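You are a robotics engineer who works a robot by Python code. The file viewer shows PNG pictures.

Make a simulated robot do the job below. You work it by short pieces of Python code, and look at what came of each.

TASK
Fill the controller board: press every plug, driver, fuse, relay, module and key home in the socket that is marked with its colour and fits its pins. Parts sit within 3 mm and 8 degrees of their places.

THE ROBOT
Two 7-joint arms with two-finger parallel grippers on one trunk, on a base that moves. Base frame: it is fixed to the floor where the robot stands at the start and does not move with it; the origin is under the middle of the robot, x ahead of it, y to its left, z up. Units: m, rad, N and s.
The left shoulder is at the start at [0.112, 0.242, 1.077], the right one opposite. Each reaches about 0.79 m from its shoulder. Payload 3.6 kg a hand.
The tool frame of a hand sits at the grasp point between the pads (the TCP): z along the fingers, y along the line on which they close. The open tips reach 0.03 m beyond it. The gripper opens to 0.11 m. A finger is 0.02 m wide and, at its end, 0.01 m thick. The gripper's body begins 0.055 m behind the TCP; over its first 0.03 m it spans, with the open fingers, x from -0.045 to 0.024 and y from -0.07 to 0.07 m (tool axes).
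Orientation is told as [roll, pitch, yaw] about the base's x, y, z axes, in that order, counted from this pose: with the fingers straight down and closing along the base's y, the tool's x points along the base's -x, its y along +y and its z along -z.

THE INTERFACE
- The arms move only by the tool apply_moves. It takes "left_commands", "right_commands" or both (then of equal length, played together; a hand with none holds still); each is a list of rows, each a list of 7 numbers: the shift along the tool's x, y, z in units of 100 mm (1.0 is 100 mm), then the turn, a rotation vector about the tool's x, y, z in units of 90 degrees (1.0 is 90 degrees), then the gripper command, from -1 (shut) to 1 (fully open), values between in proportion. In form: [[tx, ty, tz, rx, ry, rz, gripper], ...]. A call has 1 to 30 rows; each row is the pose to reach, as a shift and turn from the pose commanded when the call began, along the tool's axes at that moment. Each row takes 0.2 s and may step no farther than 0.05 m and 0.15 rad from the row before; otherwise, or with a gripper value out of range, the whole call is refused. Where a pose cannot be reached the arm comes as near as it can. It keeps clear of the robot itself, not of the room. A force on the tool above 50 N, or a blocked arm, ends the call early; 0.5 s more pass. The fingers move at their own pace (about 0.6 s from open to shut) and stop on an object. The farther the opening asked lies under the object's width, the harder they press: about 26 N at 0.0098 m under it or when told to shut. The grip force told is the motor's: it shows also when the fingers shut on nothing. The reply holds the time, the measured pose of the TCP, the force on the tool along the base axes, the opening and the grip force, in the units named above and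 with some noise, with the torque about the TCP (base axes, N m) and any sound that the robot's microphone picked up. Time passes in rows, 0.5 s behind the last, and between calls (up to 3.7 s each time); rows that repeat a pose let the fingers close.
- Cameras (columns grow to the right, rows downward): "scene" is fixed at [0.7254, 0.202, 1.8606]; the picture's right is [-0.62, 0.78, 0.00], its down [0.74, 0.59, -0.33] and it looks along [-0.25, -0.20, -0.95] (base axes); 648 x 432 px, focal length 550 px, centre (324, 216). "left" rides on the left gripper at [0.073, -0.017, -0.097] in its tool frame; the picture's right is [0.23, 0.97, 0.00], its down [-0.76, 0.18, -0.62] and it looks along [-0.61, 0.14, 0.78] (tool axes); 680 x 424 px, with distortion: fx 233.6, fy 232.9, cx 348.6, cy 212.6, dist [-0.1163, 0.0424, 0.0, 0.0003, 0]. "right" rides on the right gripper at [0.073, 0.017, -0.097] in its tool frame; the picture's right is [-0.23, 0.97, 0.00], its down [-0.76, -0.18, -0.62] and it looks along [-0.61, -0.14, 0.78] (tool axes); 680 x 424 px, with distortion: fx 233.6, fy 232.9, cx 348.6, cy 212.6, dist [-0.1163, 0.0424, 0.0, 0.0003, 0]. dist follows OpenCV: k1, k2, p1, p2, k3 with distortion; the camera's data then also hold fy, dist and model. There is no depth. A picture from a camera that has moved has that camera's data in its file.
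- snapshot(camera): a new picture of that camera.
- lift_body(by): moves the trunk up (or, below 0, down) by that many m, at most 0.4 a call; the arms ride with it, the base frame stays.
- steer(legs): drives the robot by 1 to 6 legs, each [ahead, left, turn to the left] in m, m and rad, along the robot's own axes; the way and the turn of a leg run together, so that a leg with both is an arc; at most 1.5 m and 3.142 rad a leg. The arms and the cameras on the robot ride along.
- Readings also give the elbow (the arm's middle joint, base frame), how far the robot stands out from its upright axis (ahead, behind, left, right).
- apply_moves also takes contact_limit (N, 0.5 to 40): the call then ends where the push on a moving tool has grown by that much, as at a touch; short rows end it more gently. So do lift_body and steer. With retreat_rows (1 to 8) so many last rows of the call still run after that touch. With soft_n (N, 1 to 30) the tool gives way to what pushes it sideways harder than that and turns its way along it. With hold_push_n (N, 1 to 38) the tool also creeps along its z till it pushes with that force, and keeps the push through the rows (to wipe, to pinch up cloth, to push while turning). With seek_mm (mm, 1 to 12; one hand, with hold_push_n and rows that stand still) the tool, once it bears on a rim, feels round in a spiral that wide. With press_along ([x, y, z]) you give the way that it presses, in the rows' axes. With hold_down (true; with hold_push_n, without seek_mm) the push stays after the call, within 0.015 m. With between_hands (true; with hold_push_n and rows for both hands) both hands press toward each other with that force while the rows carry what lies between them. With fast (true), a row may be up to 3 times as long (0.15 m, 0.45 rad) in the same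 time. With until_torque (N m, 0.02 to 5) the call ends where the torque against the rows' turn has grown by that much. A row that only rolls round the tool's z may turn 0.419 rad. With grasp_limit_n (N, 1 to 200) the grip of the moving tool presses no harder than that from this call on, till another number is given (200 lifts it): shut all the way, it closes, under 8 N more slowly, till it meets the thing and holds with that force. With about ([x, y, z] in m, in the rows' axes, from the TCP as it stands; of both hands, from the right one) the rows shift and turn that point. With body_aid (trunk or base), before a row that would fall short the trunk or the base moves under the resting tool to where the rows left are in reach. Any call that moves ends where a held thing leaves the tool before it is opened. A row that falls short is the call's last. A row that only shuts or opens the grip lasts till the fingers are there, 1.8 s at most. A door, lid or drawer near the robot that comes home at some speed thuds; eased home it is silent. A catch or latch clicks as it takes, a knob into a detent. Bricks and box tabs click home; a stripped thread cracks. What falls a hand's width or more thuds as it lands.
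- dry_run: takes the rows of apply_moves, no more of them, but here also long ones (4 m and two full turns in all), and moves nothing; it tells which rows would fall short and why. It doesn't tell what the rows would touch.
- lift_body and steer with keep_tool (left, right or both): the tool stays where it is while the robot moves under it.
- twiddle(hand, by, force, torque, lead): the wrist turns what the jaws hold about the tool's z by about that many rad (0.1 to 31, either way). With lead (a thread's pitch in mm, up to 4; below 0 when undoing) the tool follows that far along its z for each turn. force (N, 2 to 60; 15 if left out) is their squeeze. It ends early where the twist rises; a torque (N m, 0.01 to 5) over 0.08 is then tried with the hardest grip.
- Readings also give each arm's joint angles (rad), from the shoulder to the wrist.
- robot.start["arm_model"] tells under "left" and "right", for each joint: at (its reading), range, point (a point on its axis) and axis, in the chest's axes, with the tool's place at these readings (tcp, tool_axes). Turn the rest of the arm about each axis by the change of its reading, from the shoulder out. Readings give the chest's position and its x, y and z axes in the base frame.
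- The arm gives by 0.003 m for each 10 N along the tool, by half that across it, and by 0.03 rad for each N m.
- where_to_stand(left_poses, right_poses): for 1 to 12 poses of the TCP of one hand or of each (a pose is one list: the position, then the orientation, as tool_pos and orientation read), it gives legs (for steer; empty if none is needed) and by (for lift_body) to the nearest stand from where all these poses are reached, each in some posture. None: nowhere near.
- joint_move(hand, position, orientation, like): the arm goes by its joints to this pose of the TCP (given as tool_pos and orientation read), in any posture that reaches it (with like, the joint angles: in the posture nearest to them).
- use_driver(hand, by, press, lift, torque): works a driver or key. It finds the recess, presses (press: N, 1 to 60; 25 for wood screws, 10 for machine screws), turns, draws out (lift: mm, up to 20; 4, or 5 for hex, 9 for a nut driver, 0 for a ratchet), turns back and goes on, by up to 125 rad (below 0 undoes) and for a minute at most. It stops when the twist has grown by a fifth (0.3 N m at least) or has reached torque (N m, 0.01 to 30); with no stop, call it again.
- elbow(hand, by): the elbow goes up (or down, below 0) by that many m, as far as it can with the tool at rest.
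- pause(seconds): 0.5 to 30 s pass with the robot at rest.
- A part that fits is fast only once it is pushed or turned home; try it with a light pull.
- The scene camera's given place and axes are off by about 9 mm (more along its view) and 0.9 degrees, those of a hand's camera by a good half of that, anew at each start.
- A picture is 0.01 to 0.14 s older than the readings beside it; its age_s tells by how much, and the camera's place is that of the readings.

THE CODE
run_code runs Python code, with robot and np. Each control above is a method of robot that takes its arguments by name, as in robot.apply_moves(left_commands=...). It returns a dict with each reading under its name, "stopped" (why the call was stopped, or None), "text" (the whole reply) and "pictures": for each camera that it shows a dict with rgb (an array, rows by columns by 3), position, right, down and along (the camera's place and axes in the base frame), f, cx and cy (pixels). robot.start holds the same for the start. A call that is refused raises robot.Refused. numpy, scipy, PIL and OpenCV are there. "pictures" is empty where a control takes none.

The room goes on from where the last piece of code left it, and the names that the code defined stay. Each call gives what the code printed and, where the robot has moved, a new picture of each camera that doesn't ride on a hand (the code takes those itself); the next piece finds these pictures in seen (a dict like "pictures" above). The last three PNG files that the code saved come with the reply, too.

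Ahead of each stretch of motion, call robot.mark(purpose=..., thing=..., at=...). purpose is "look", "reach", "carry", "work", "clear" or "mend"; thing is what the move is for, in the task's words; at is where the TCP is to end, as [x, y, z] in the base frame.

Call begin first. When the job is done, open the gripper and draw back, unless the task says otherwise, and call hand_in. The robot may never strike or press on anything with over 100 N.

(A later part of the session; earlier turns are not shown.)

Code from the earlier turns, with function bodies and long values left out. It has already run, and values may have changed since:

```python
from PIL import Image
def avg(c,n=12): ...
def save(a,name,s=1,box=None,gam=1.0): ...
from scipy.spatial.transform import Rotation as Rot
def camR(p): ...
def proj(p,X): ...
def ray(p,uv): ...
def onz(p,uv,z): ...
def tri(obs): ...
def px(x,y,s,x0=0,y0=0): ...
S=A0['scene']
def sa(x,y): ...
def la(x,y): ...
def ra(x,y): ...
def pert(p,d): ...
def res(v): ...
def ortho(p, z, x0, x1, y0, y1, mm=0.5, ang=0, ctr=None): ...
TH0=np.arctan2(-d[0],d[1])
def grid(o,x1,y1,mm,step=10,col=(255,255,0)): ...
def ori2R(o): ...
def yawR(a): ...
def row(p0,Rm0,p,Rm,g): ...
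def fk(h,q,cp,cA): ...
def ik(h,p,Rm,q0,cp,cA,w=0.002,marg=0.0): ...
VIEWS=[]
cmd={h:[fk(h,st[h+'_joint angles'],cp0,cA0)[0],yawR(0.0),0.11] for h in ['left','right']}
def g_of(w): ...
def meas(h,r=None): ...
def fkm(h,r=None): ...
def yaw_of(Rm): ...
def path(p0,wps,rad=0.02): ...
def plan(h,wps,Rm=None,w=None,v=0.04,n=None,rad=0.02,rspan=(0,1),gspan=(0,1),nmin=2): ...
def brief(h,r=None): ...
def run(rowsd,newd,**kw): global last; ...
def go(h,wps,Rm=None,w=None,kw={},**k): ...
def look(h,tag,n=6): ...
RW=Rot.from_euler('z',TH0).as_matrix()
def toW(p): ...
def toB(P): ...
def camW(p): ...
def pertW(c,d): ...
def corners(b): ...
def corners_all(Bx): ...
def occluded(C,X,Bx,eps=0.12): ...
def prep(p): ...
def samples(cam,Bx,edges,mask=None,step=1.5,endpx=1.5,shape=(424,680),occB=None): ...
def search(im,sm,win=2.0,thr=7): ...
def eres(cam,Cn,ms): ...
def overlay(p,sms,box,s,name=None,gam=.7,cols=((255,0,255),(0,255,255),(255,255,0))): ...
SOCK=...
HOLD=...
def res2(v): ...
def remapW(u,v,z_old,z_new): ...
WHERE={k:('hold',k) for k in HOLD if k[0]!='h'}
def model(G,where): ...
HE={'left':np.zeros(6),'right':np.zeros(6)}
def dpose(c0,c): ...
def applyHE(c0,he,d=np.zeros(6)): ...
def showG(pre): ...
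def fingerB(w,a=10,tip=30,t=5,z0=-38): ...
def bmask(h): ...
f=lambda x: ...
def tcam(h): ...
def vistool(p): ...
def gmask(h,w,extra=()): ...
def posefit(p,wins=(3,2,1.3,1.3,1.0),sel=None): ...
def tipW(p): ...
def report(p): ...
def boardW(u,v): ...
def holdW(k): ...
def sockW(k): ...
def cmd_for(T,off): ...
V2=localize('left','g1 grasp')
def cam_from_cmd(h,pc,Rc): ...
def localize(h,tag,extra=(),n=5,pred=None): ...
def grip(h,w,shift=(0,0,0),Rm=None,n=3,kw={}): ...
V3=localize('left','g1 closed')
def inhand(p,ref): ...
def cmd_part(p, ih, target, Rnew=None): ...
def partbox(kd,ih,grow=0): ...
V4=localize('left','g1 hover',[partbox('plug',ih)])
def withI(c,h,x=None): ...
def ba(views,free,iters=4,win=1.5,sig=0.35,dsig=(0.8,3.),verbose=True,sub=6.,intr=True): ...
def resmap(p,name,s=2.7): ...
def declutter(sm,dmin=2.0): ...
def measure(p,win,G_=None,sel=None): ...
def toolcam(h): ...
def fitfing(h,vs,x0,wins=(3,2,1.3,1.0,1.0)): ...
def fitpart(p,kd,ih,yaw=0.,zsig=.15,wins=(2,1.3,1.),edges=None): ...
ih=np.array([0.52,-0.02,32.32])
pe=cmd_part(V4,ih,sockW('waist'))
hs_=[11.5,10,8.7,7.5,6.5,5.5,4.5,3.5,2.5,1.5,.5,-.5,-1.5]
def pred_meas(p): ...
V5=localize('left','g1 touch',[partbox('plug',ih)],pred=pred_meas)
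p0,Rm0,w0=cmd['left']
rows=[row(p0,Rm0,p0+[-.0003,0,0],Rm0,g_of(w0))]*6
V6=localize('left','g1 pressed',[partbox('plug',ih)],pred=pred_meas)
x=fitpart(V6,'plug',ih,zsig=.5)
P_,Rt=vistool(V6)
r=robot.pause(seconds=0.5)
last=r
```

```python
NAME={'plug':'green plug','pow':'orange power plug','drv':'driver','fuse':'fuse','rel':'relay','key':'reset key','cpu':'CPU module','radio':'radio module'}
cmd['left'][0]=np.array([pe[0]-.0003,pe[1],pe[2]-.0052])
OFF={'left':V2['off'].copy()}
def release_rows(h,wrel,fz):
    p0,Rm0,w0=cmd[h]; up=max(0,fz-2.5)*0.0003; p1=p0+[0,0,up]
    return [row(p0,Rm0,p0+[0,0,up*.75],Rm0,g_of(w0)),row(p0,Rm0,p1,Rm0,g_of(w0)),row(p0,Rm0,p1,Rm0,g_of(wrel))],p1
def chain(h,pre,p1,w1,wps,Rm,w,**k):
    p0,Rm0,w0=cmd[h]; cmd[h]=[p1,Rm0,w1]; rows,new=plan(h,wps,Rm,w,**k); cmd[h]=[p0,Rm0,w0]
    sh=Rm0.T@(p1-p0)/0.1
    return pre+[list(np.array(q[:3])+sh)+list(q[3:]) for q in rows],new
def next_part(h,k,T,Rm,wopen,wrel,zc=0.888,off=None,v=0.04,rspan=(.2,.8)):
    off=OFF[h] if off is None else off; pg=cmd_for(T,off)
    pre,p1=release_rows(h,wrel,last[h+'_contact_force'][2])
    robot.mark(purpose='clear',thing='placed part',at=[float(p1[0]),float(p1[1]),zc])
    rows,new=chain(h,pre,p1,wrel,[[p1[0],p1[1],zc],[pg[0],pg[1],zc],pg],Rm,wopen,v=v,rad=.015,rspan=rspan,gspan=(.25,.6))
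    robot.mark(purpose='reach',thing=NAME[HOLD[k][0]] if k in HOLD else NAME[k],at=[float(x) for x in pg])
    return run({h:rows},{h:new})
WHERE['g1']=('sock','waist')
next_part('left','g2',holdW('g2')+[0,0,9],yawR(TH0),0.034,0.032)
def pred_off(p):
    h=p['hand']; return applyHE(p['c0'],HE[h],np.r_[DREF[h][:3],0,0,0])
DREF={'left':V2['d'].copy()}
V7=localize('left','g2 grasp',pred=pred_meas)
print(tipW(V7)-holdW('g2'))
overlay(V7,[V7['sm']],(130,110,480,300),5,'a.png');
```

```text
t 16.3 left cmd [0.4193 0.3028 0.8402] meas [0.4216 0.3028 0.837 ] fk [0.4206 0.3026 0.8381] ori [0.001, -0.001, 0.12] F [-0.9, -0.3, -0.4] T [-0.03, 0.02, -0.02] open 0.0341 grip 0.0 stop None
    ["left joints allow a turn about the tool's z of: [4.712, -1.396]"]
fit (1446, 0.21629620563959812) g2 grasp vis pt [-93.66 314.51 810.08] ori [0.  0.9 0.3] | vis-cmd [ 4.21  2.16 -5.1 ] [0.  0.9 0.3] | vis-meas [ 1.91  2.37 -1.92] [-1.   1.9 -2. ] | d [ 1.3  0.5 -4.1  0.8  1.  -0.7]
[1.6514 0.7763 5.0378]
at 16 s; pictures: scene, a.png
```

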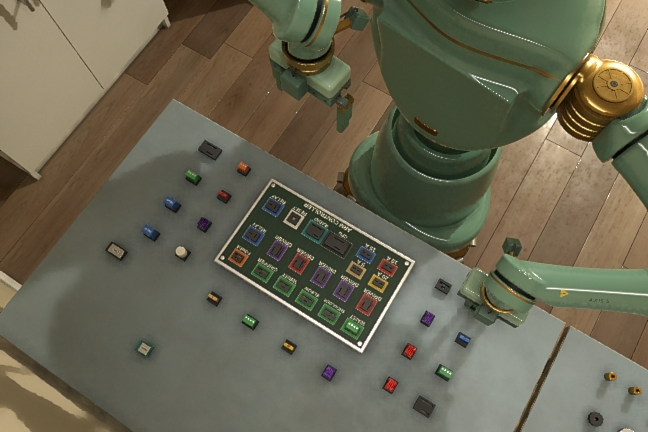

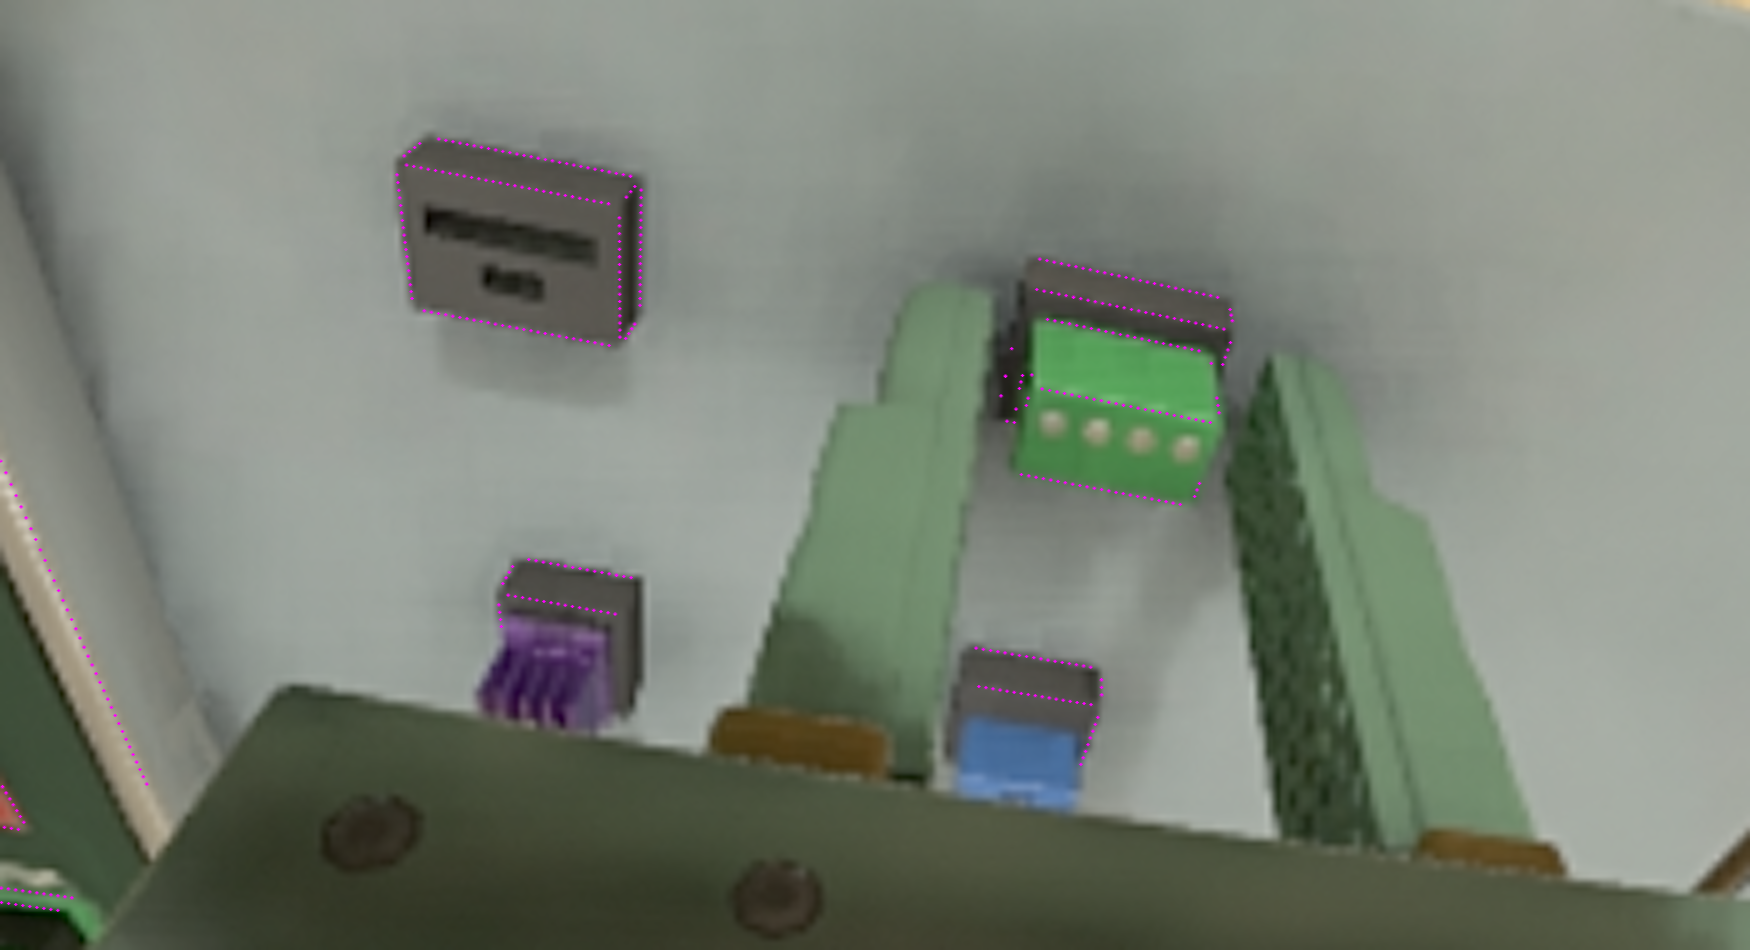

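```python
def rebase(p,dW):
    h=p['hand']; d=RW@np.asarray(dW,float)/1000; cmd[h][0]=cmd[h][0]+d; p['cmd'][0]=p['cmd'][0]+d; p['c0']=cam_from_cmd(h,*p['cmd'][:2]); p['d']=dpose(applyHE(p['c0'],HE[h]),p['c']); report(p)
rebase(V7,[.6,0,-4])
def part_in_world(p,k,kd):
    # the part's own place in its holder, from its edges (height known)
    P_,Rt=vistool(p); x=fitpart(p,kd,inhand(p,holdW(k)),zsig=.05); return P_+Rt@x[:3],x[3]
def close_on(h,p,T,width,Rm=None,squeeze=0.0115):
    p0,Rm0,w0=cmd[h]; Rm=Rm0 if Rm is None else Rm; d=T-tipW(p); print('shift',d.round(2))
    p1=p0+RW@d/1000; wc=max(width-squeeze,0); rows=[]
    if np.abs(d).max()>.3: rows=[row(p0,Rm0,p1,Rm,g_of(min(w0,width+.008))),row(p0,Rm0,p1,Rm,g_of(min(w0,width+.004)))]
    else: p1=p0; Rm=Rm0
    rows+=[row(p0,Rm0,p1,Rm,g_of(wc))]
    return run({h:rows},{h:[p1,Rm,wc]})
print(part_in_world(V7,'g2','plug'),holdW('g2'))
robot.mark(purpose='reach',thing='green plug',at=list(cmd['left'][0]))
close_on('left',V7,holdW('g2')+[0,0,8],0.0222)
V8=localize('left','g2 closed')
ih0=inhand(V8,holdW('g2')); x=fitpart(V8,'plug',ih0,zsig=.05); print(ih0,x); ih=x[:3]
def carry(h,k,p,ih,sock,Rm=None,hover=12,zc=0.892,v=0.035,rspan=(.25,.8)):
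    Rm=cmd[h][1] if Rm is None else Rm; ph=cmd_part(p,ih,sockW(sock)+[0,0,hover],Rm); p0=cmd[h][0]
    robot.mark(purpose='carry',thing=NAME[SOCK[sock][0]],at=[float(x) for x in ph]); WHERE[k]=('hand',h)
    return go(h,[[p0[0],p0[1],zc],[ph[0],ph[1],zc],ph],Rm,v=v,rad=0.015,rspan=rspan)
carry('left','g2',V8,ih,'shoulder')
V9=localize('left','g2 hover',[partbox('plug',ih)])
x=fitpart(V9,'plug',ih,zsig=.05); P_,Rt=vistool(V9); print(x,'part - socket',P_+Rt@x[:3]-sockW('shoulder'))
def duo(pa,pb,name='a.png',box=(290,125,410,235),s=7.5):
    Image.fromarray(np.hstack([overlay(p,[p['sm'],p.get('psm')],box,s) for p in(pa,pb)])).save(name)
duo(V8,V9)
```

```text
g2 grasp vis pt [-93.66 314.51 810.08] ori [0.  0.9 0.3] | vis-cmd [ 3.61  2.16 -1.1 ] [0.  0.9 0.3] | vis-meas [ 1.91  2.37 -1.92] [-1.   1.9 -2. ] | d [ 0.7  0.5 -0.1  0.8  1.  -0.7]
(array([-95.2438, 313.8767, 805.0416]), np.float64(0.7839910873375905)) [-95.3088 313.7324 805.0387]
shift [-1.65 -0.78  2.96]
t 17.4 left cmd [0.4184 0.3019 0.8391] meas [0.4197 0.3022 0.838 ] fk [0.4184 0.3011 0.8394] ori [0.001, -0.003, 0.12] F [2.1, -1.7, 0.0] T [0.02, -0.07, -0.03] open 0.0269 grip 26.0 stop None
    ["left joints allow a turn about the tool's z of: [4.712, -1.396]"]
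fit (1465, 0.21694517376937972) g2 closed vis pt [-95.45 313.66 811.65] ori [-0.7  0.4 -0.1] | vis-cmd [ 3.47  2.08 -2.5 ] [-0.7  0.4 -0.1] | vis-meas [ 2.02  1.89 -1.35] [-1.7  3.4 -2.4] | d [ 0.5  0.6 -1.5  0.4  0.1 -0.9]
[-0.1439  0.0797 31.607 ] [-0.2238  0.3327 31.606   4.067 ]
t 18.6 left cmd [0.6066 0.0901 0.8703] meas [0.4179 0.3031 0.8421] fk [0.4173 0.3009 0.8427] ori [0.0, -0.006, 0.12] F [1.5, -1.7, 0.7] T [0.04, -0.07, -0.04] open 0.0221 grip 24.4 stop stopped in row 4 (left hand): the force on the tool passed its limit at 66 N (the readings are from after the stop); the commanded pose is now the measured one
    ["left joints allow a turn about the tool's z of: [4.712, -1.396]", 'stops so far: 1, the hardest at 66 N', 'stopped in row 4 (left hand): the force on the tool passed its limit at 66 N (the readings are from after the stop); the commanded pose is now the measured one']
fit (282, 0.18579600234260824) g2 hover vis pt [ 66.35  80.9  844.1 ] ori [  6.2 -17.5   2.6] | vis-cmd [ 3.23  1.74 -1.24] [  6.2 -17.5   2.6] | vis-meas [ 165.43 -231.95   27.  ] [  6.2 -11.5   0.3] | d [ -1.8  -0.8  -1.9 -18.6   3.8  -1.4]
[-0.1632  0.0068 31.6133  1.6554] part - socket [-0.1843 -0.6198 13.2597]
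at 19 s; hardest force stop 66 N; pictures: scene, a.png
```

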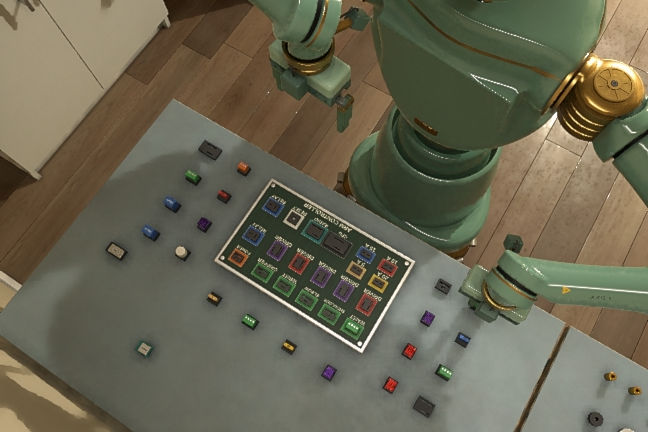

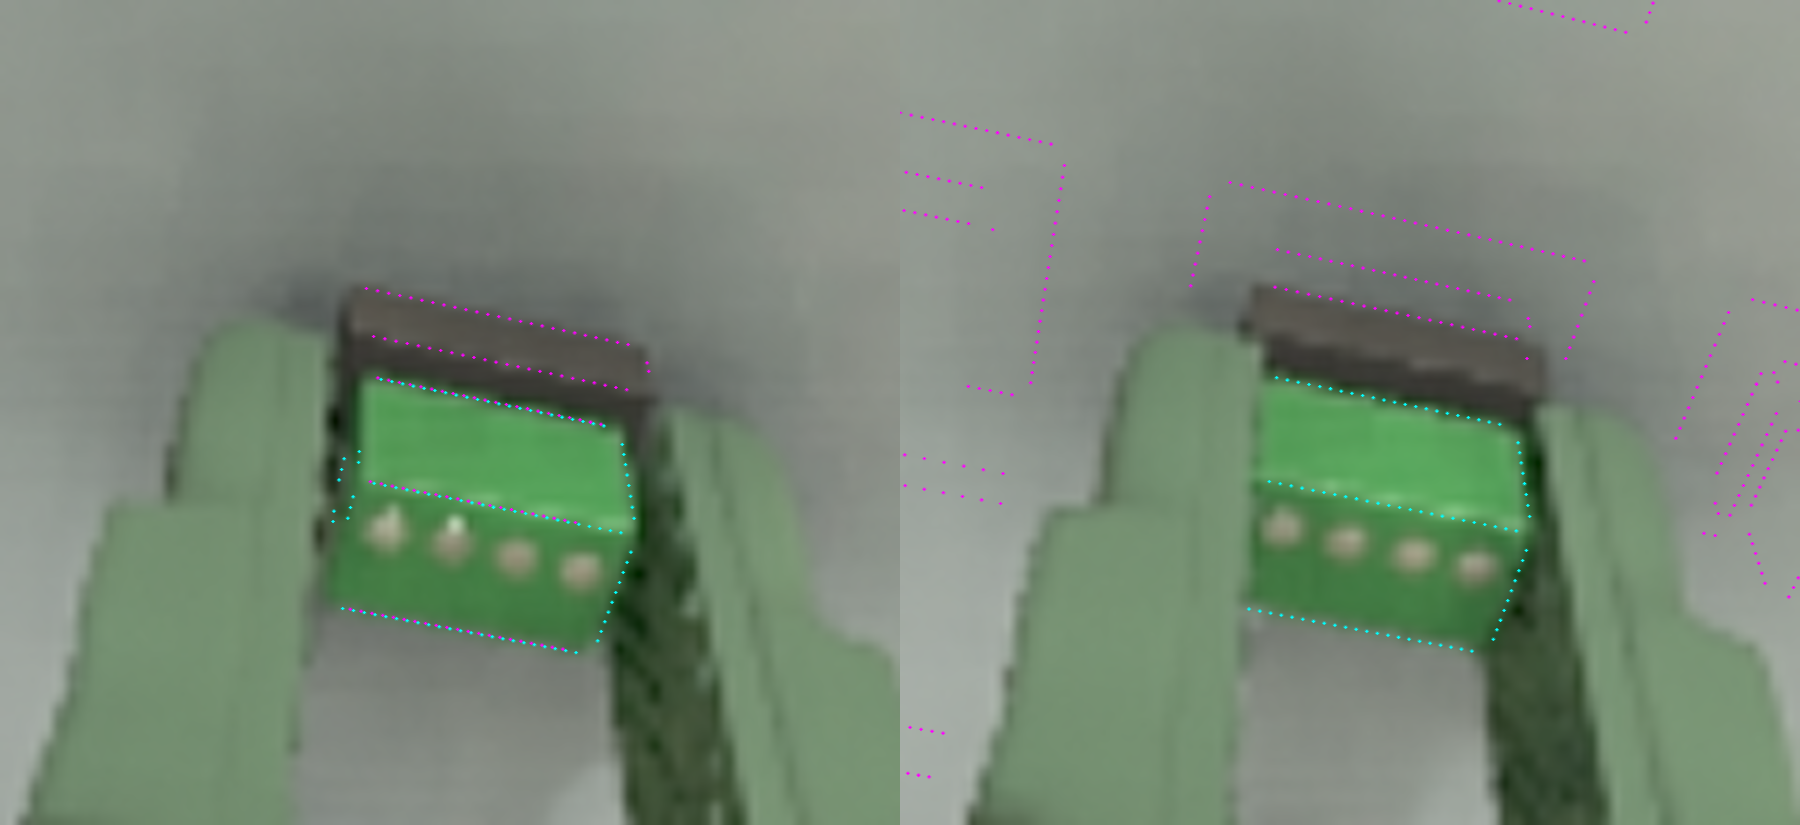

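```python
VIEWS.pop()
WHERE['g2']=('hold','g2')
pm,Rm_=meas('left'); cmd['left']=[pm.copy(),Rm_,cmd['left'][2]]
V9=localize('left','g2 after stop',pred=pred_meas)
ih0=inhand(V9,holdW('g2')); x=fitpart(V9,'plug',ih0,zsig=.05); print(ih0,x,tipW(V9)-holdW('g2'))
duo(V8,V9)
Sx=avg('scene',4); Sx['c']=S['c']; Sx['where']=dict(WHERE); Sx['mask']=None; measure(Sx,1.2); overlay(Sx,[Sx['sm']],(330,250,520,430),8,'b.png')
overlay(V9,[V9['sm']],(130,110,480,300),5,'c.png');
```

```text
fit (1472, 0.22215866506558957) g2 after stop vis pt [-97.25 313.2  815.31] ori [-1.3 -4.7  1.5] | vis-cmd [ 1.83  0.35 -1.79] [-1.3  1.3 -0.8] | vis-meas [ 1.83  0.35 -1.79] [-1.3  1.3 -0.8] | d [-1.  -1.  -0.8  1.4 -0.7 -0.6]
[-1.8984  0.5422 35.2789] [-2.5044  0.6425 35.2718  8.0192] [-1.9461 -0.5315 10.2705]
at 19 s; pictures: a.png, b.png, c.png
```

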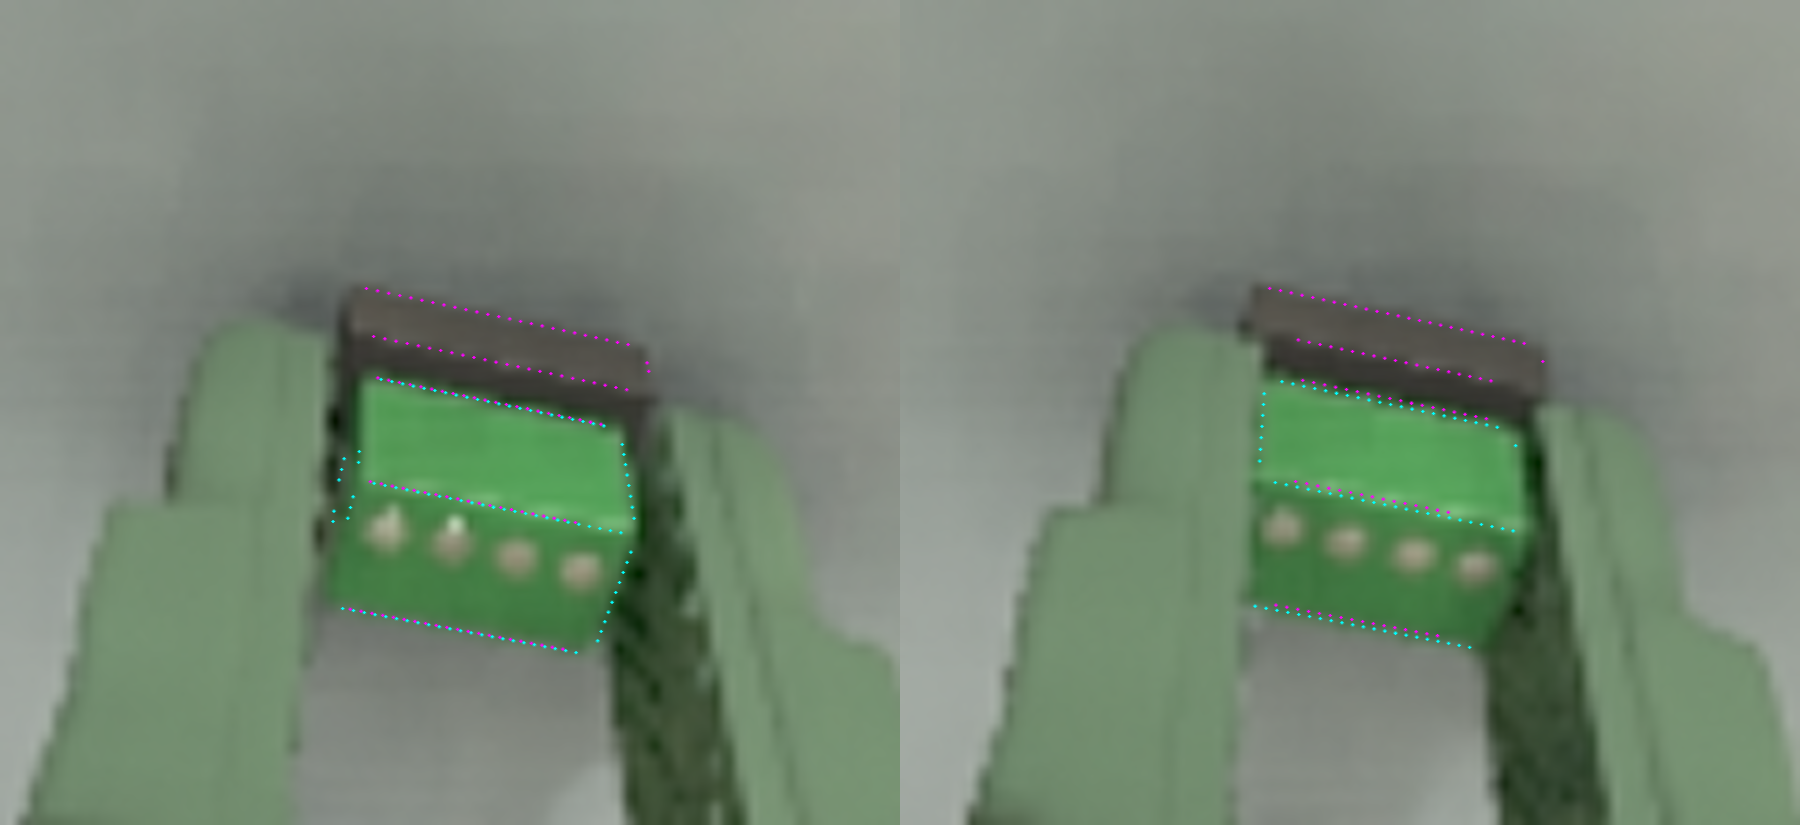

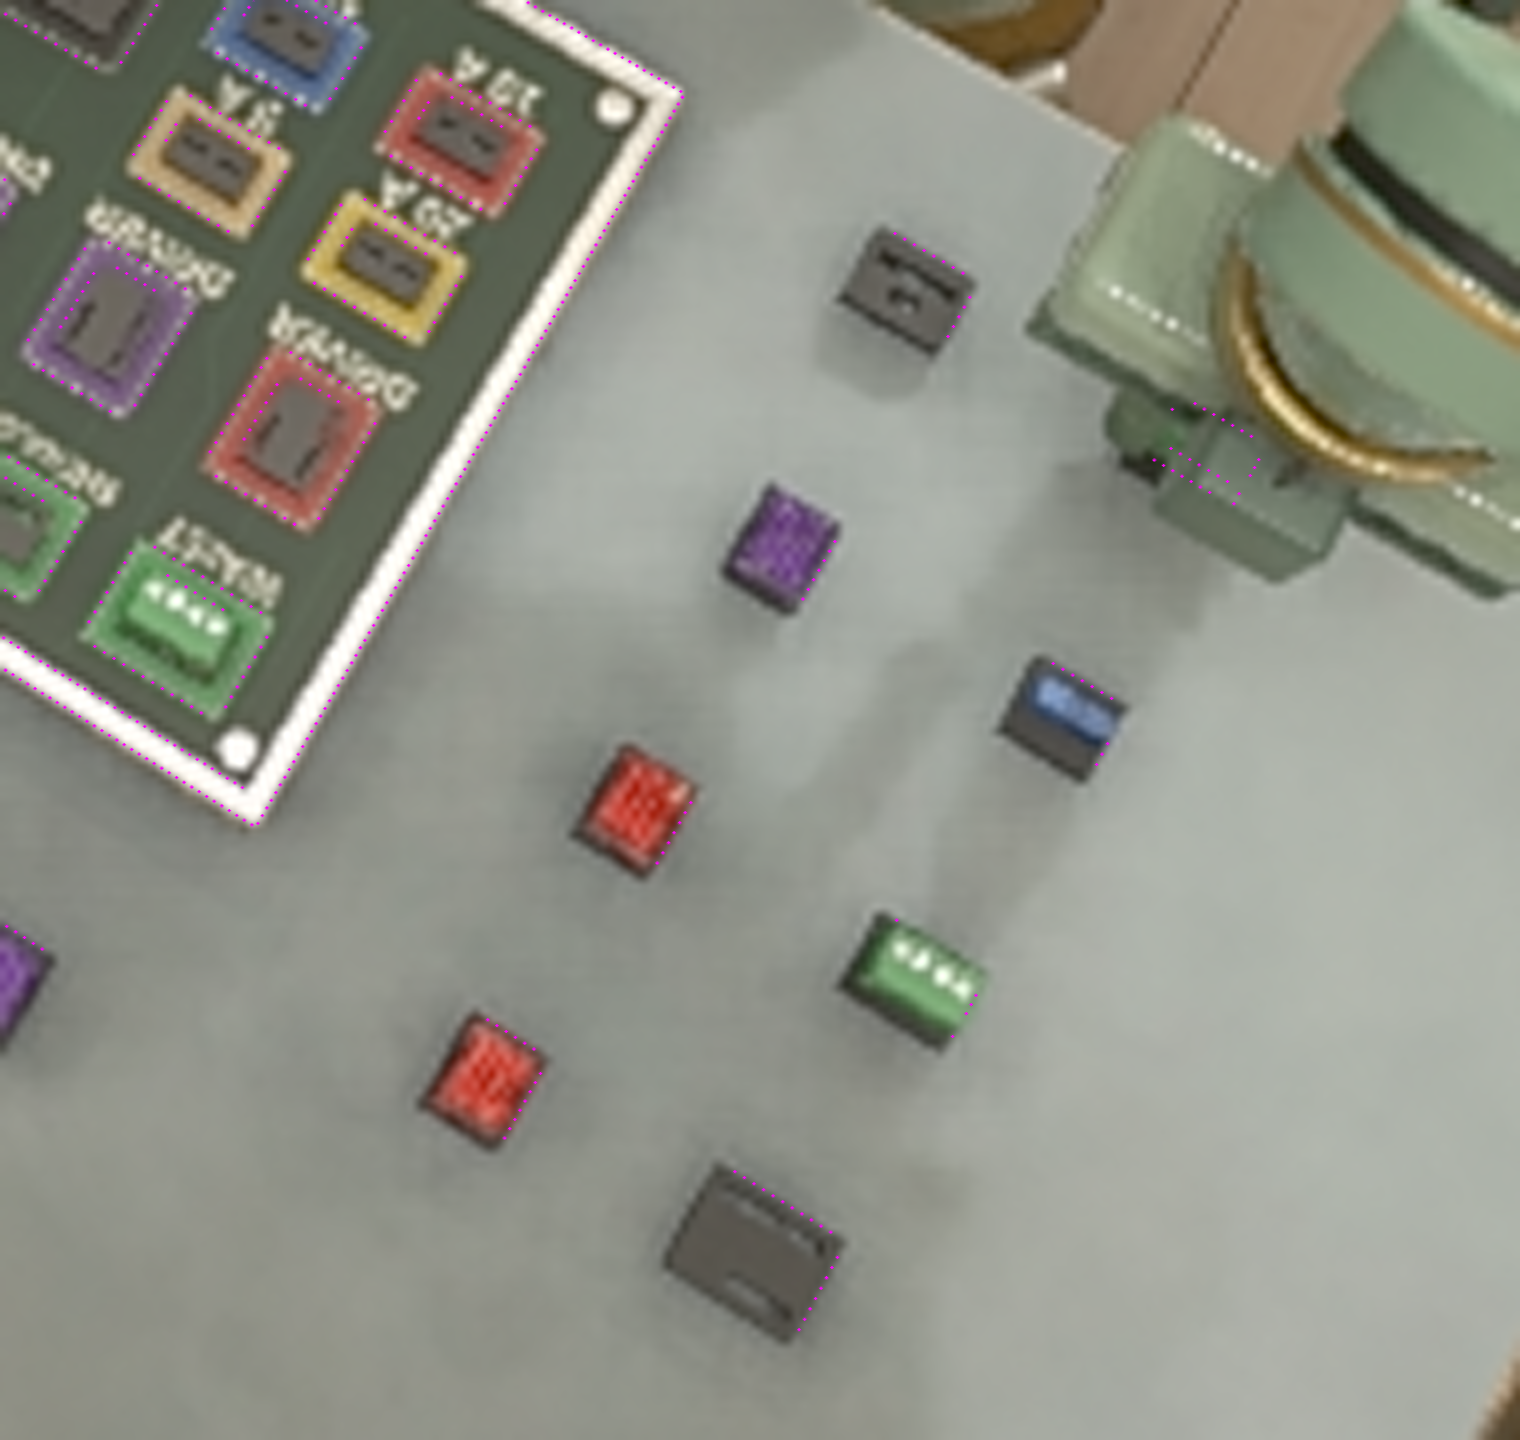

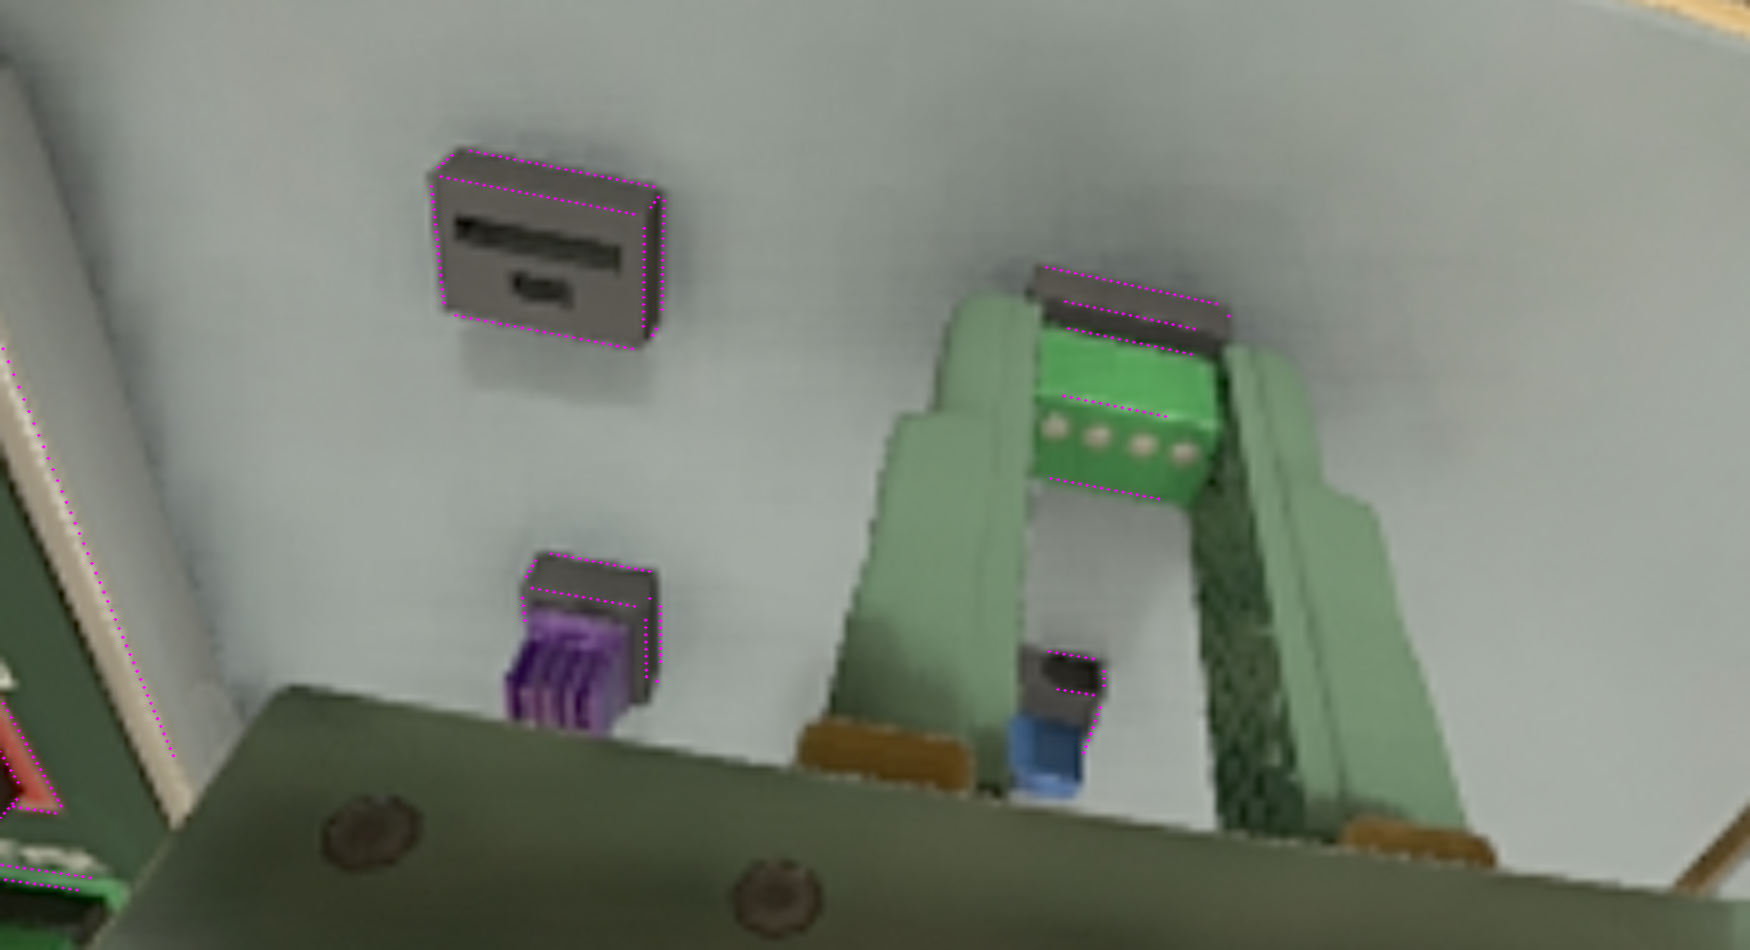

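```python
_run=run
def run(rowsd,newd,**kw):
    r=_run(rowsd,newd,**kw)
    if r['stopped']: raise RuntimeError('stopped: '+str(r['stopped']))
    return r
ih=x[:3].copy(); p0=cmd['left'][0]
robot.mark(purpose='mend',thing='green plug',at=list(p0+[0,0,.012]))
go('left',[p0+[0,0,.012]],w=0.008,n=4,kw=dict(contact_limit=12))
WHERE['g2']=('hand','left')
V10=localize('left','g2 lifted',[partbox('plug',ih)])
x=fitpart(V10,'plug',ih,zsig=.05); print(x)
duo(V9,V10)
```

```text
t 20.0 left cmd [0.4179 0.3031 0.8541] meas [0.4166 0.3004 0.8532] fk [0.4161 0.3007 0.8539] ori [-0.002, -0.004, 0.12] F [0.2, -0.4, 0.5] T [-0.04, 0.01, 0.01] open 0.022 grip 25.7 stop None
    ["left joints allow a turn about the tool's z of: [4.712, -1.396]", 'stops so far: 1, the hardest at 66 N']
fit (1531, 0.21357742859046264) g2 lifted vis pt [-98.18 313.21 826.32] ori [-2.1 -3.7  1.3] | vis-cmd [ 0.9   0.36 -2.79] [-2.1  2.3 -1. ] | vis-meas [ 2.56  2.94 -1.89] [-0.1  0.3 -1. ] | d [-1.8 -0.9 -1.7  2.5 -1.3 -0.7]
[-2.5875  0.7267 35.2694  7.5439]
at 20 s; pictures: scene, a.png
```

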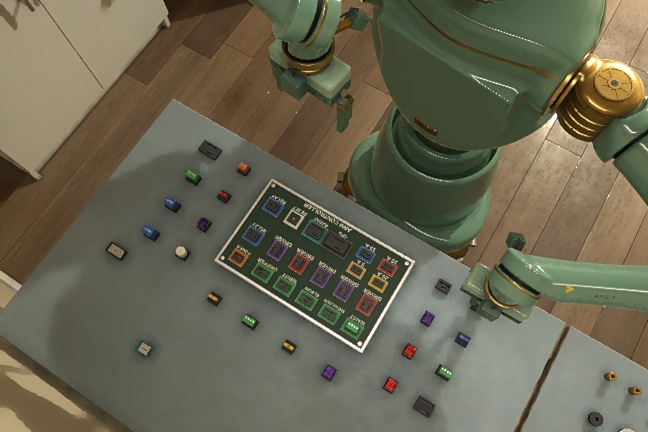

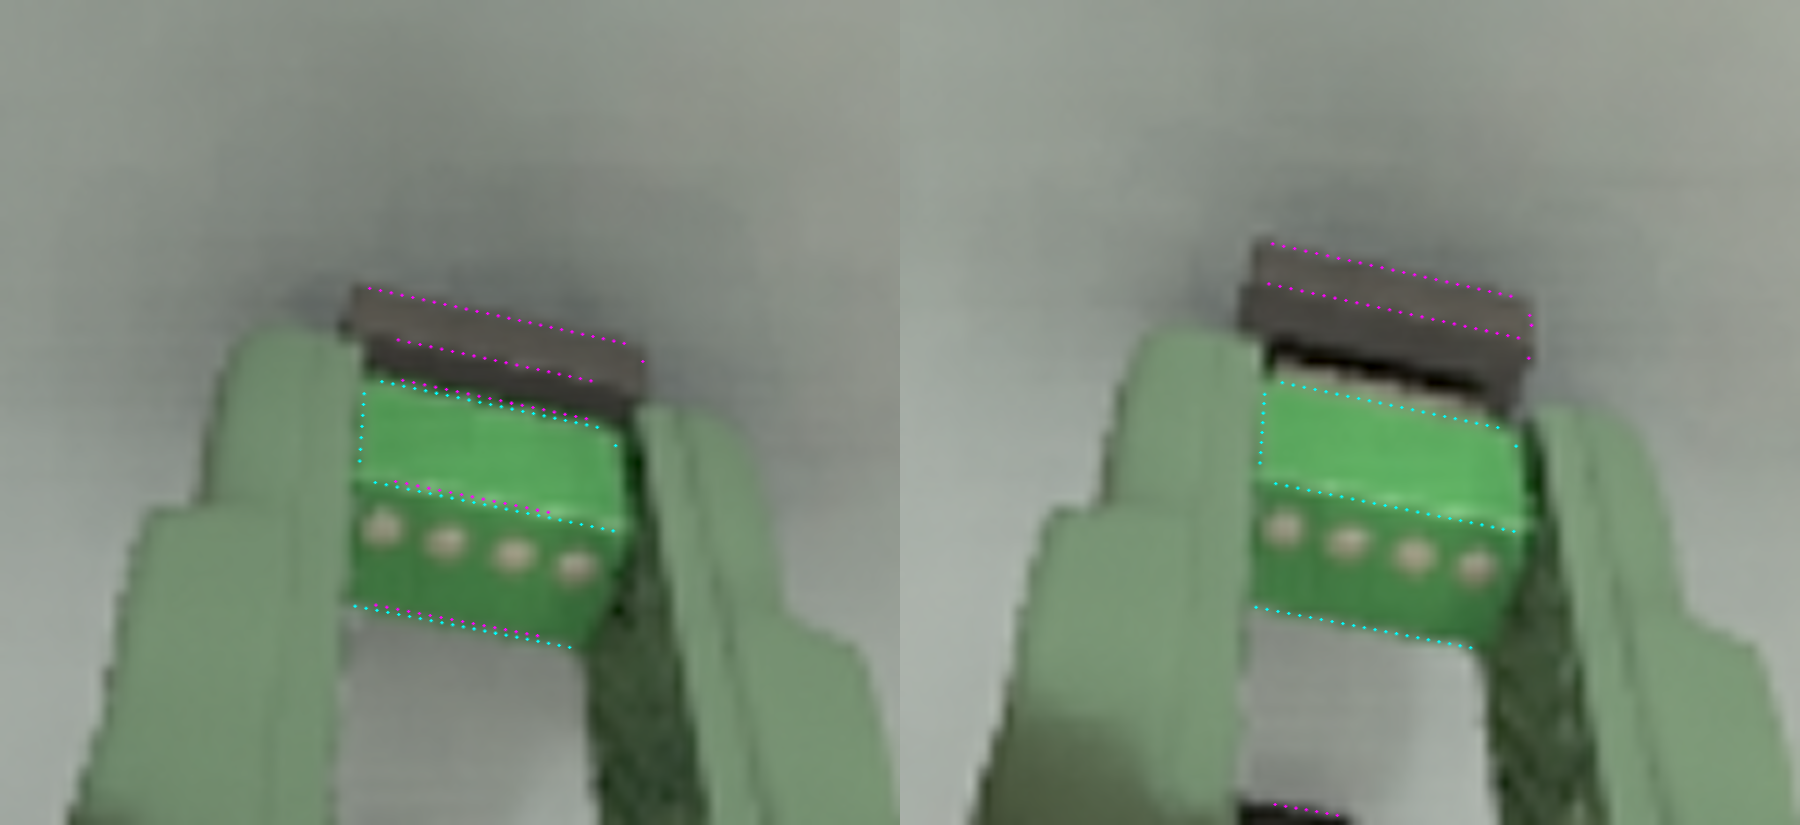

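```python
def screws(p,guess):
    a=p['rgb'][...,0]-0.35*p['rgb'][...,1]; out=[]
    for g in guess:
        g=np.array(g,float)
        for it in range(6):
            yy,xx=np.mgrid[int(g[1])-5:int(g[1])+7,int(g[0])-5:int(g[0])+7]; sub=a[yy,xx]; rr=np.hypot(xx-g[0],yy-g[1])
            bg=np.median(sub[(rr>3.6)&(rr<4.8)]); top=np.percentile(sub[rr<2],40); w=np.clip((sub-bg)/(top-bg),0,1)*np.clip(4.3-rr,0,1); g=np.array([(w*xx).sum(),(w*yy).sum()])/w.sum()
        out.append(g)
    return np.array(out)
gs=[px(745,648,12,280,140),px(848,672,12,280,140),px(950,695,12,280,140),px(1052,715,12,280,140)]
c=tcam('left')
for p in(V3,V4,V6,V8,V9,V10):
    q=screws(p,gs); X=onz(c,q,32.32-16.12); pitch=np.polyfit(range(4),X[:,1],1)[0]; print(p['tag'],X.mean(0).round(2),round(pitch,3),(np.polyfit(X[:,1],X[:,0],1)[0]).round(3))
```

```text
g1 closed [ 2.51  0.29 16.2 ] 5.22 -0.034
g1 hover [ 2.32  0.3  16.2 ] 5.184 -0.016
g1 pressed [ 2.34  0.3  16.2 ] 5.203 -0.013
g2 closed [ 1.37  0.43 16.2 ] 5.294 -0.03
g2 after stop [ 1.48  0.05 16.2 ] 5.241 -0.014
g2 lifted [ 1.45  0.11 16.2 ] 5.216 -0.015
at 20 s; pictures: none, as the robot has not moved
```

```python
x=fitpart(V10,'plug',np.array([-.4,0,32.3]),zsig=.02); print(x); ih=x[:3]
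carry('left','g2',V10,ih,'shoulder',Rm=yawR(TH0),zc=0.89)
V11=localize('left','g2 hover',[partbox('plug',ih)])
x=fitpart(V11,'plug',ih,zsig=.02); P_,Rt=vistool(V11); print(x,'part - socket',P_+Rt@x[:3]-sockW('shoulder'), onz(c,screws(V11,gs),16.2).mean(0))
duo(V10,V11)
```

```text
[-0.5905  0.1157 32.3002  3.1031]
t 23.3 left cmd [0.6085 0.0923 0.8713] meas [0.6076 0.09   0.87  ] fk [0.6063 0.0887 0.8705] ori [0.003, 0.005, 0.122] F [0.2, -0.8, -0.4] T [0.0, -0.03, -0.02] open 0.022 grip 25.9 stop None
    ["left joints allow a turn about the tool's z of: [5.061, -1.92]", 'stops so far: 1, the hardest at 66 N']
fit (3175, 0.2019327306402936) g2 hover vis pt [ 66.15  79.27 842.69] ori [3.7 2.2 1.7] | vis-cmd [ 0.82 -1.84 -3.63] [3.7 2.2 1.7] | vis-meas [ 2.13  0.24 -2.31] [ 0.7 -2.8 -2.7] | d [-1.9 -4.  -2.6  1.2  4.8  0.7]
[-0.4272  0.0882 32.3008 -3.4682] part - socket [-0.2522 -2.1816 11.1559] [ 1.3289  0.1248 16.2   ]
at 23 s; pictures: scene, a.png
```

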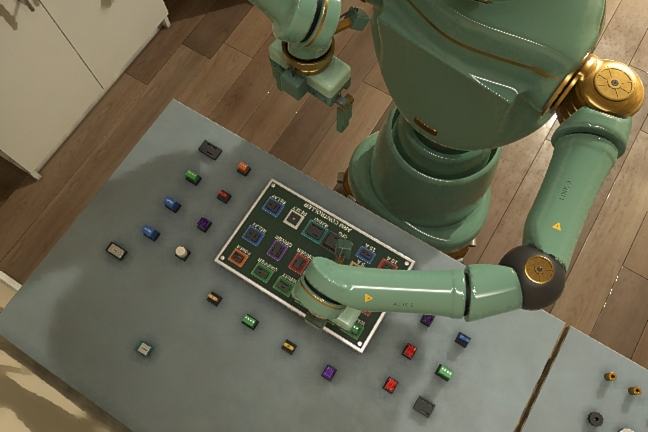

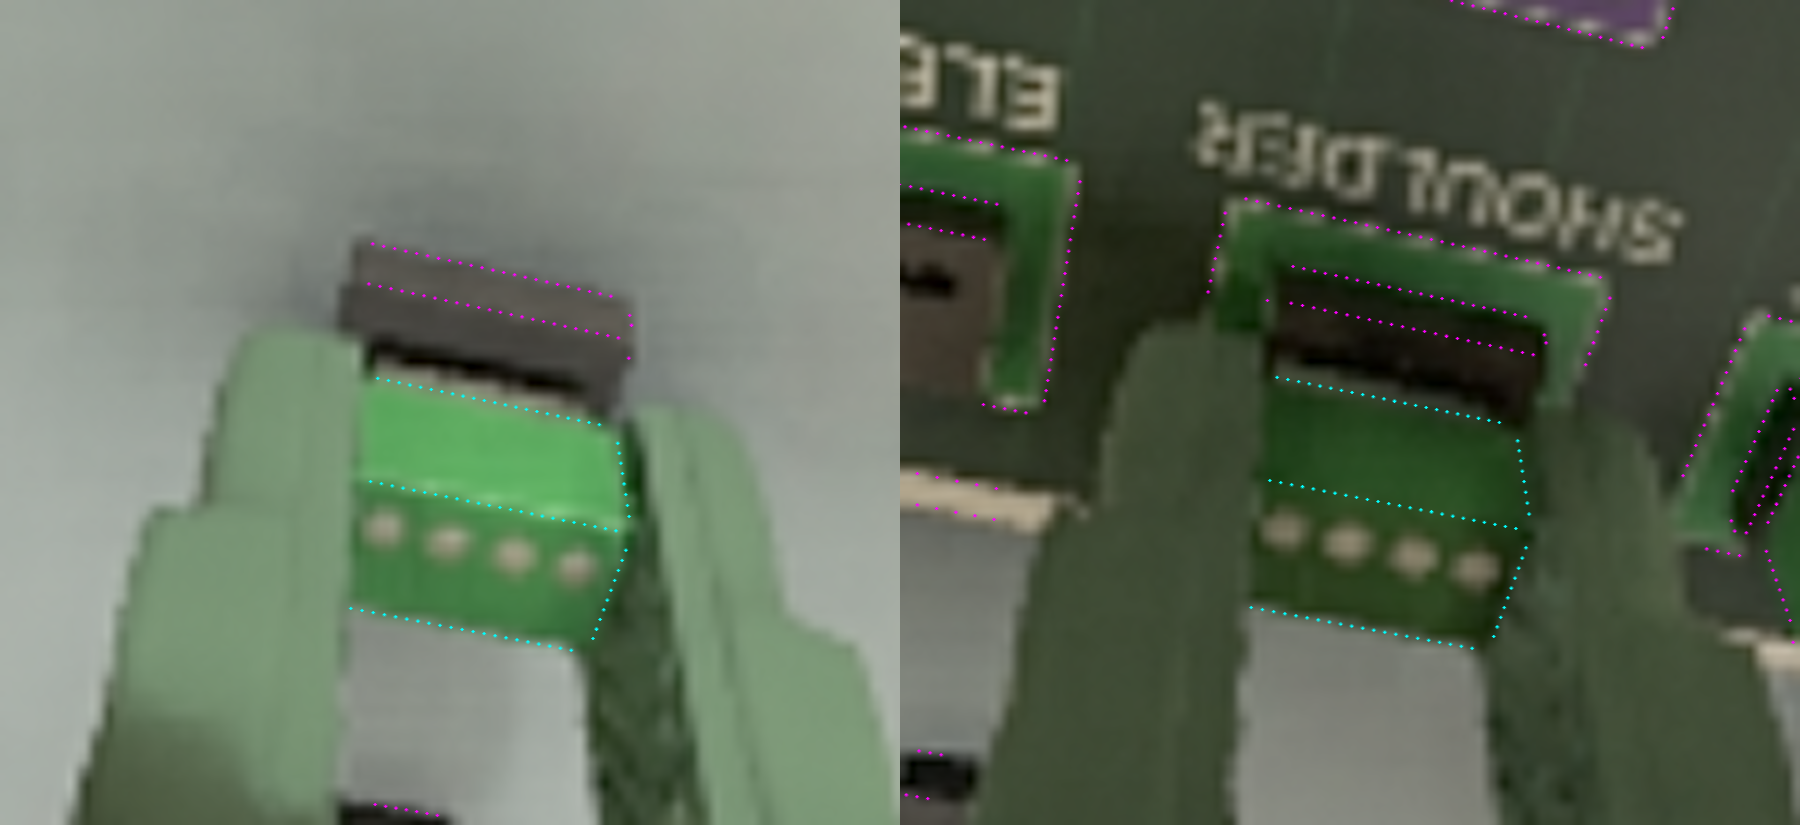

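```python
def resync(p,gain=1.0):
    h=p['hand']; P_,Rt=vistool(p); Rv=RW@Rt; Rc=cmd[h][1]
    Rn=Rot.from_rotvec(gain*Rot.from_matrix(Rv@Rc.T).as_rotvec()).as_matrix()@Rc
    cmd[h][1]=Rn; p['cmd'][1]=Rn.copy(); p['c0']=cam_from_cmd(h,*p['cmd'][:2]); p['d']=dpose(applyHE(p['c0'],HE[h]),p['c']); report(p)
BIAS=np.array([.1,-.1,0]); ST={}
def engage(h,p,ih,sock,Rm=None,zend=3.5,bias=None):
    p0,Rm0,w0=cmd[h]; Rm=Rm0 if Rm is None else Rm
    pe=cmd_part(p,ih,sockW(sock)+(BIAS if bias is None else bias),Rm); z0=(p0[2]-pe[2])*1000
    zs=[z0-(z0-zend)*f for f in (.12,.28,.5,.75,1)]
    robot.mark(purpose='work',thing=NAME[SOCK[sock][0]],at=[float(x) for x in pe]); ST[h]=dict(pe=pe,ih=ih,sock=sock)
    rows=[row(p0,Rm0,pe+[0,0,z/1000],Rm,g_of(w0)) for z in zs]
    return run({h:rows},{h:[pe+[0,0,zend/1000],Rm,w0]})
def gap(p):
    h=p['hand']; P_,Rt=vistool(p); d=P_+Rt@ST[h]['ih']-sockW(ST[h]['sock']); print('   part - socket',d.round(2)); return d
def press(h,depth=8,n=4,dxy=(0,0)):
    p0,Rm0,w0=cmd[h]; pe=ST[h]['pe']; pt=np.r_[p0[:2]+(RW@np.r_[dxy,0])[:2]/1000,pe[2]-depth/1000]
    rows=[row(p0,Rm0,p0+(pt-p0)*f,Rm0,g_of(w0)) for f in np.arange(1,n+1)/n]
    return run({h:rows},{h:[pt,Rm0,w0]})
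resync(V11,.8); ih=np.array([-.45,.05,32.3])
engage('left',V11,ih,'shoulder',yawR(TH0))
V12=localize('left','g2 engaged',[partbox('plug',ih)]); gap(V12); fitpart(V12,'plug',ih)
duo(V11,V12)
```

```text
g2 hover vis pt [ 66.15  79.27 842.69] ori [3.7 2.2 1.7] | vis-cmd [ 0.86 -1.92 -3.63] [0.7 0.4 0.3] | vis-meas [ 2.13  0.24 -2.31] [ 0.7 -2.8 -2.7] | d [-2.1 -3.6 -2.7  0.1  1.4 -0.3]
t 24.5 left cmd [0.6085 0.0945 0.8637] meas [0.607  0.0925 0.8631] fk [0.6063 0.0915 0.8646] ori [-0.003, 0.001, 0.115] F [-1.7, -0.6, 4.6] T [0.01, 0.06, -0.01] open 0.022 grip 26.0 stop None
    ["left joints allow a turn about the tool's z of: [5.061, -1.92]", 'stops so far: 1, the hardest at 66 N']
fit (3230, 0.2145279656761457) g2 engaged vis pt [ 66.32  81.46 837.3 ] ori [-0.4  2.5 -2.3] | vis-cmd [ 0.71 -1.87 -1.37] [-0.4  2.5 -2.3] | vis-meas [ 2.5   0.03 -0.8 ] [2.6 1.5 0.4] | d [-2.  -3.2 -0.3  2.4 -0.7  1.3]
   part - socket [-0.06 -0.06  5.76]
at 24 s; pictures: scene, a.png
```

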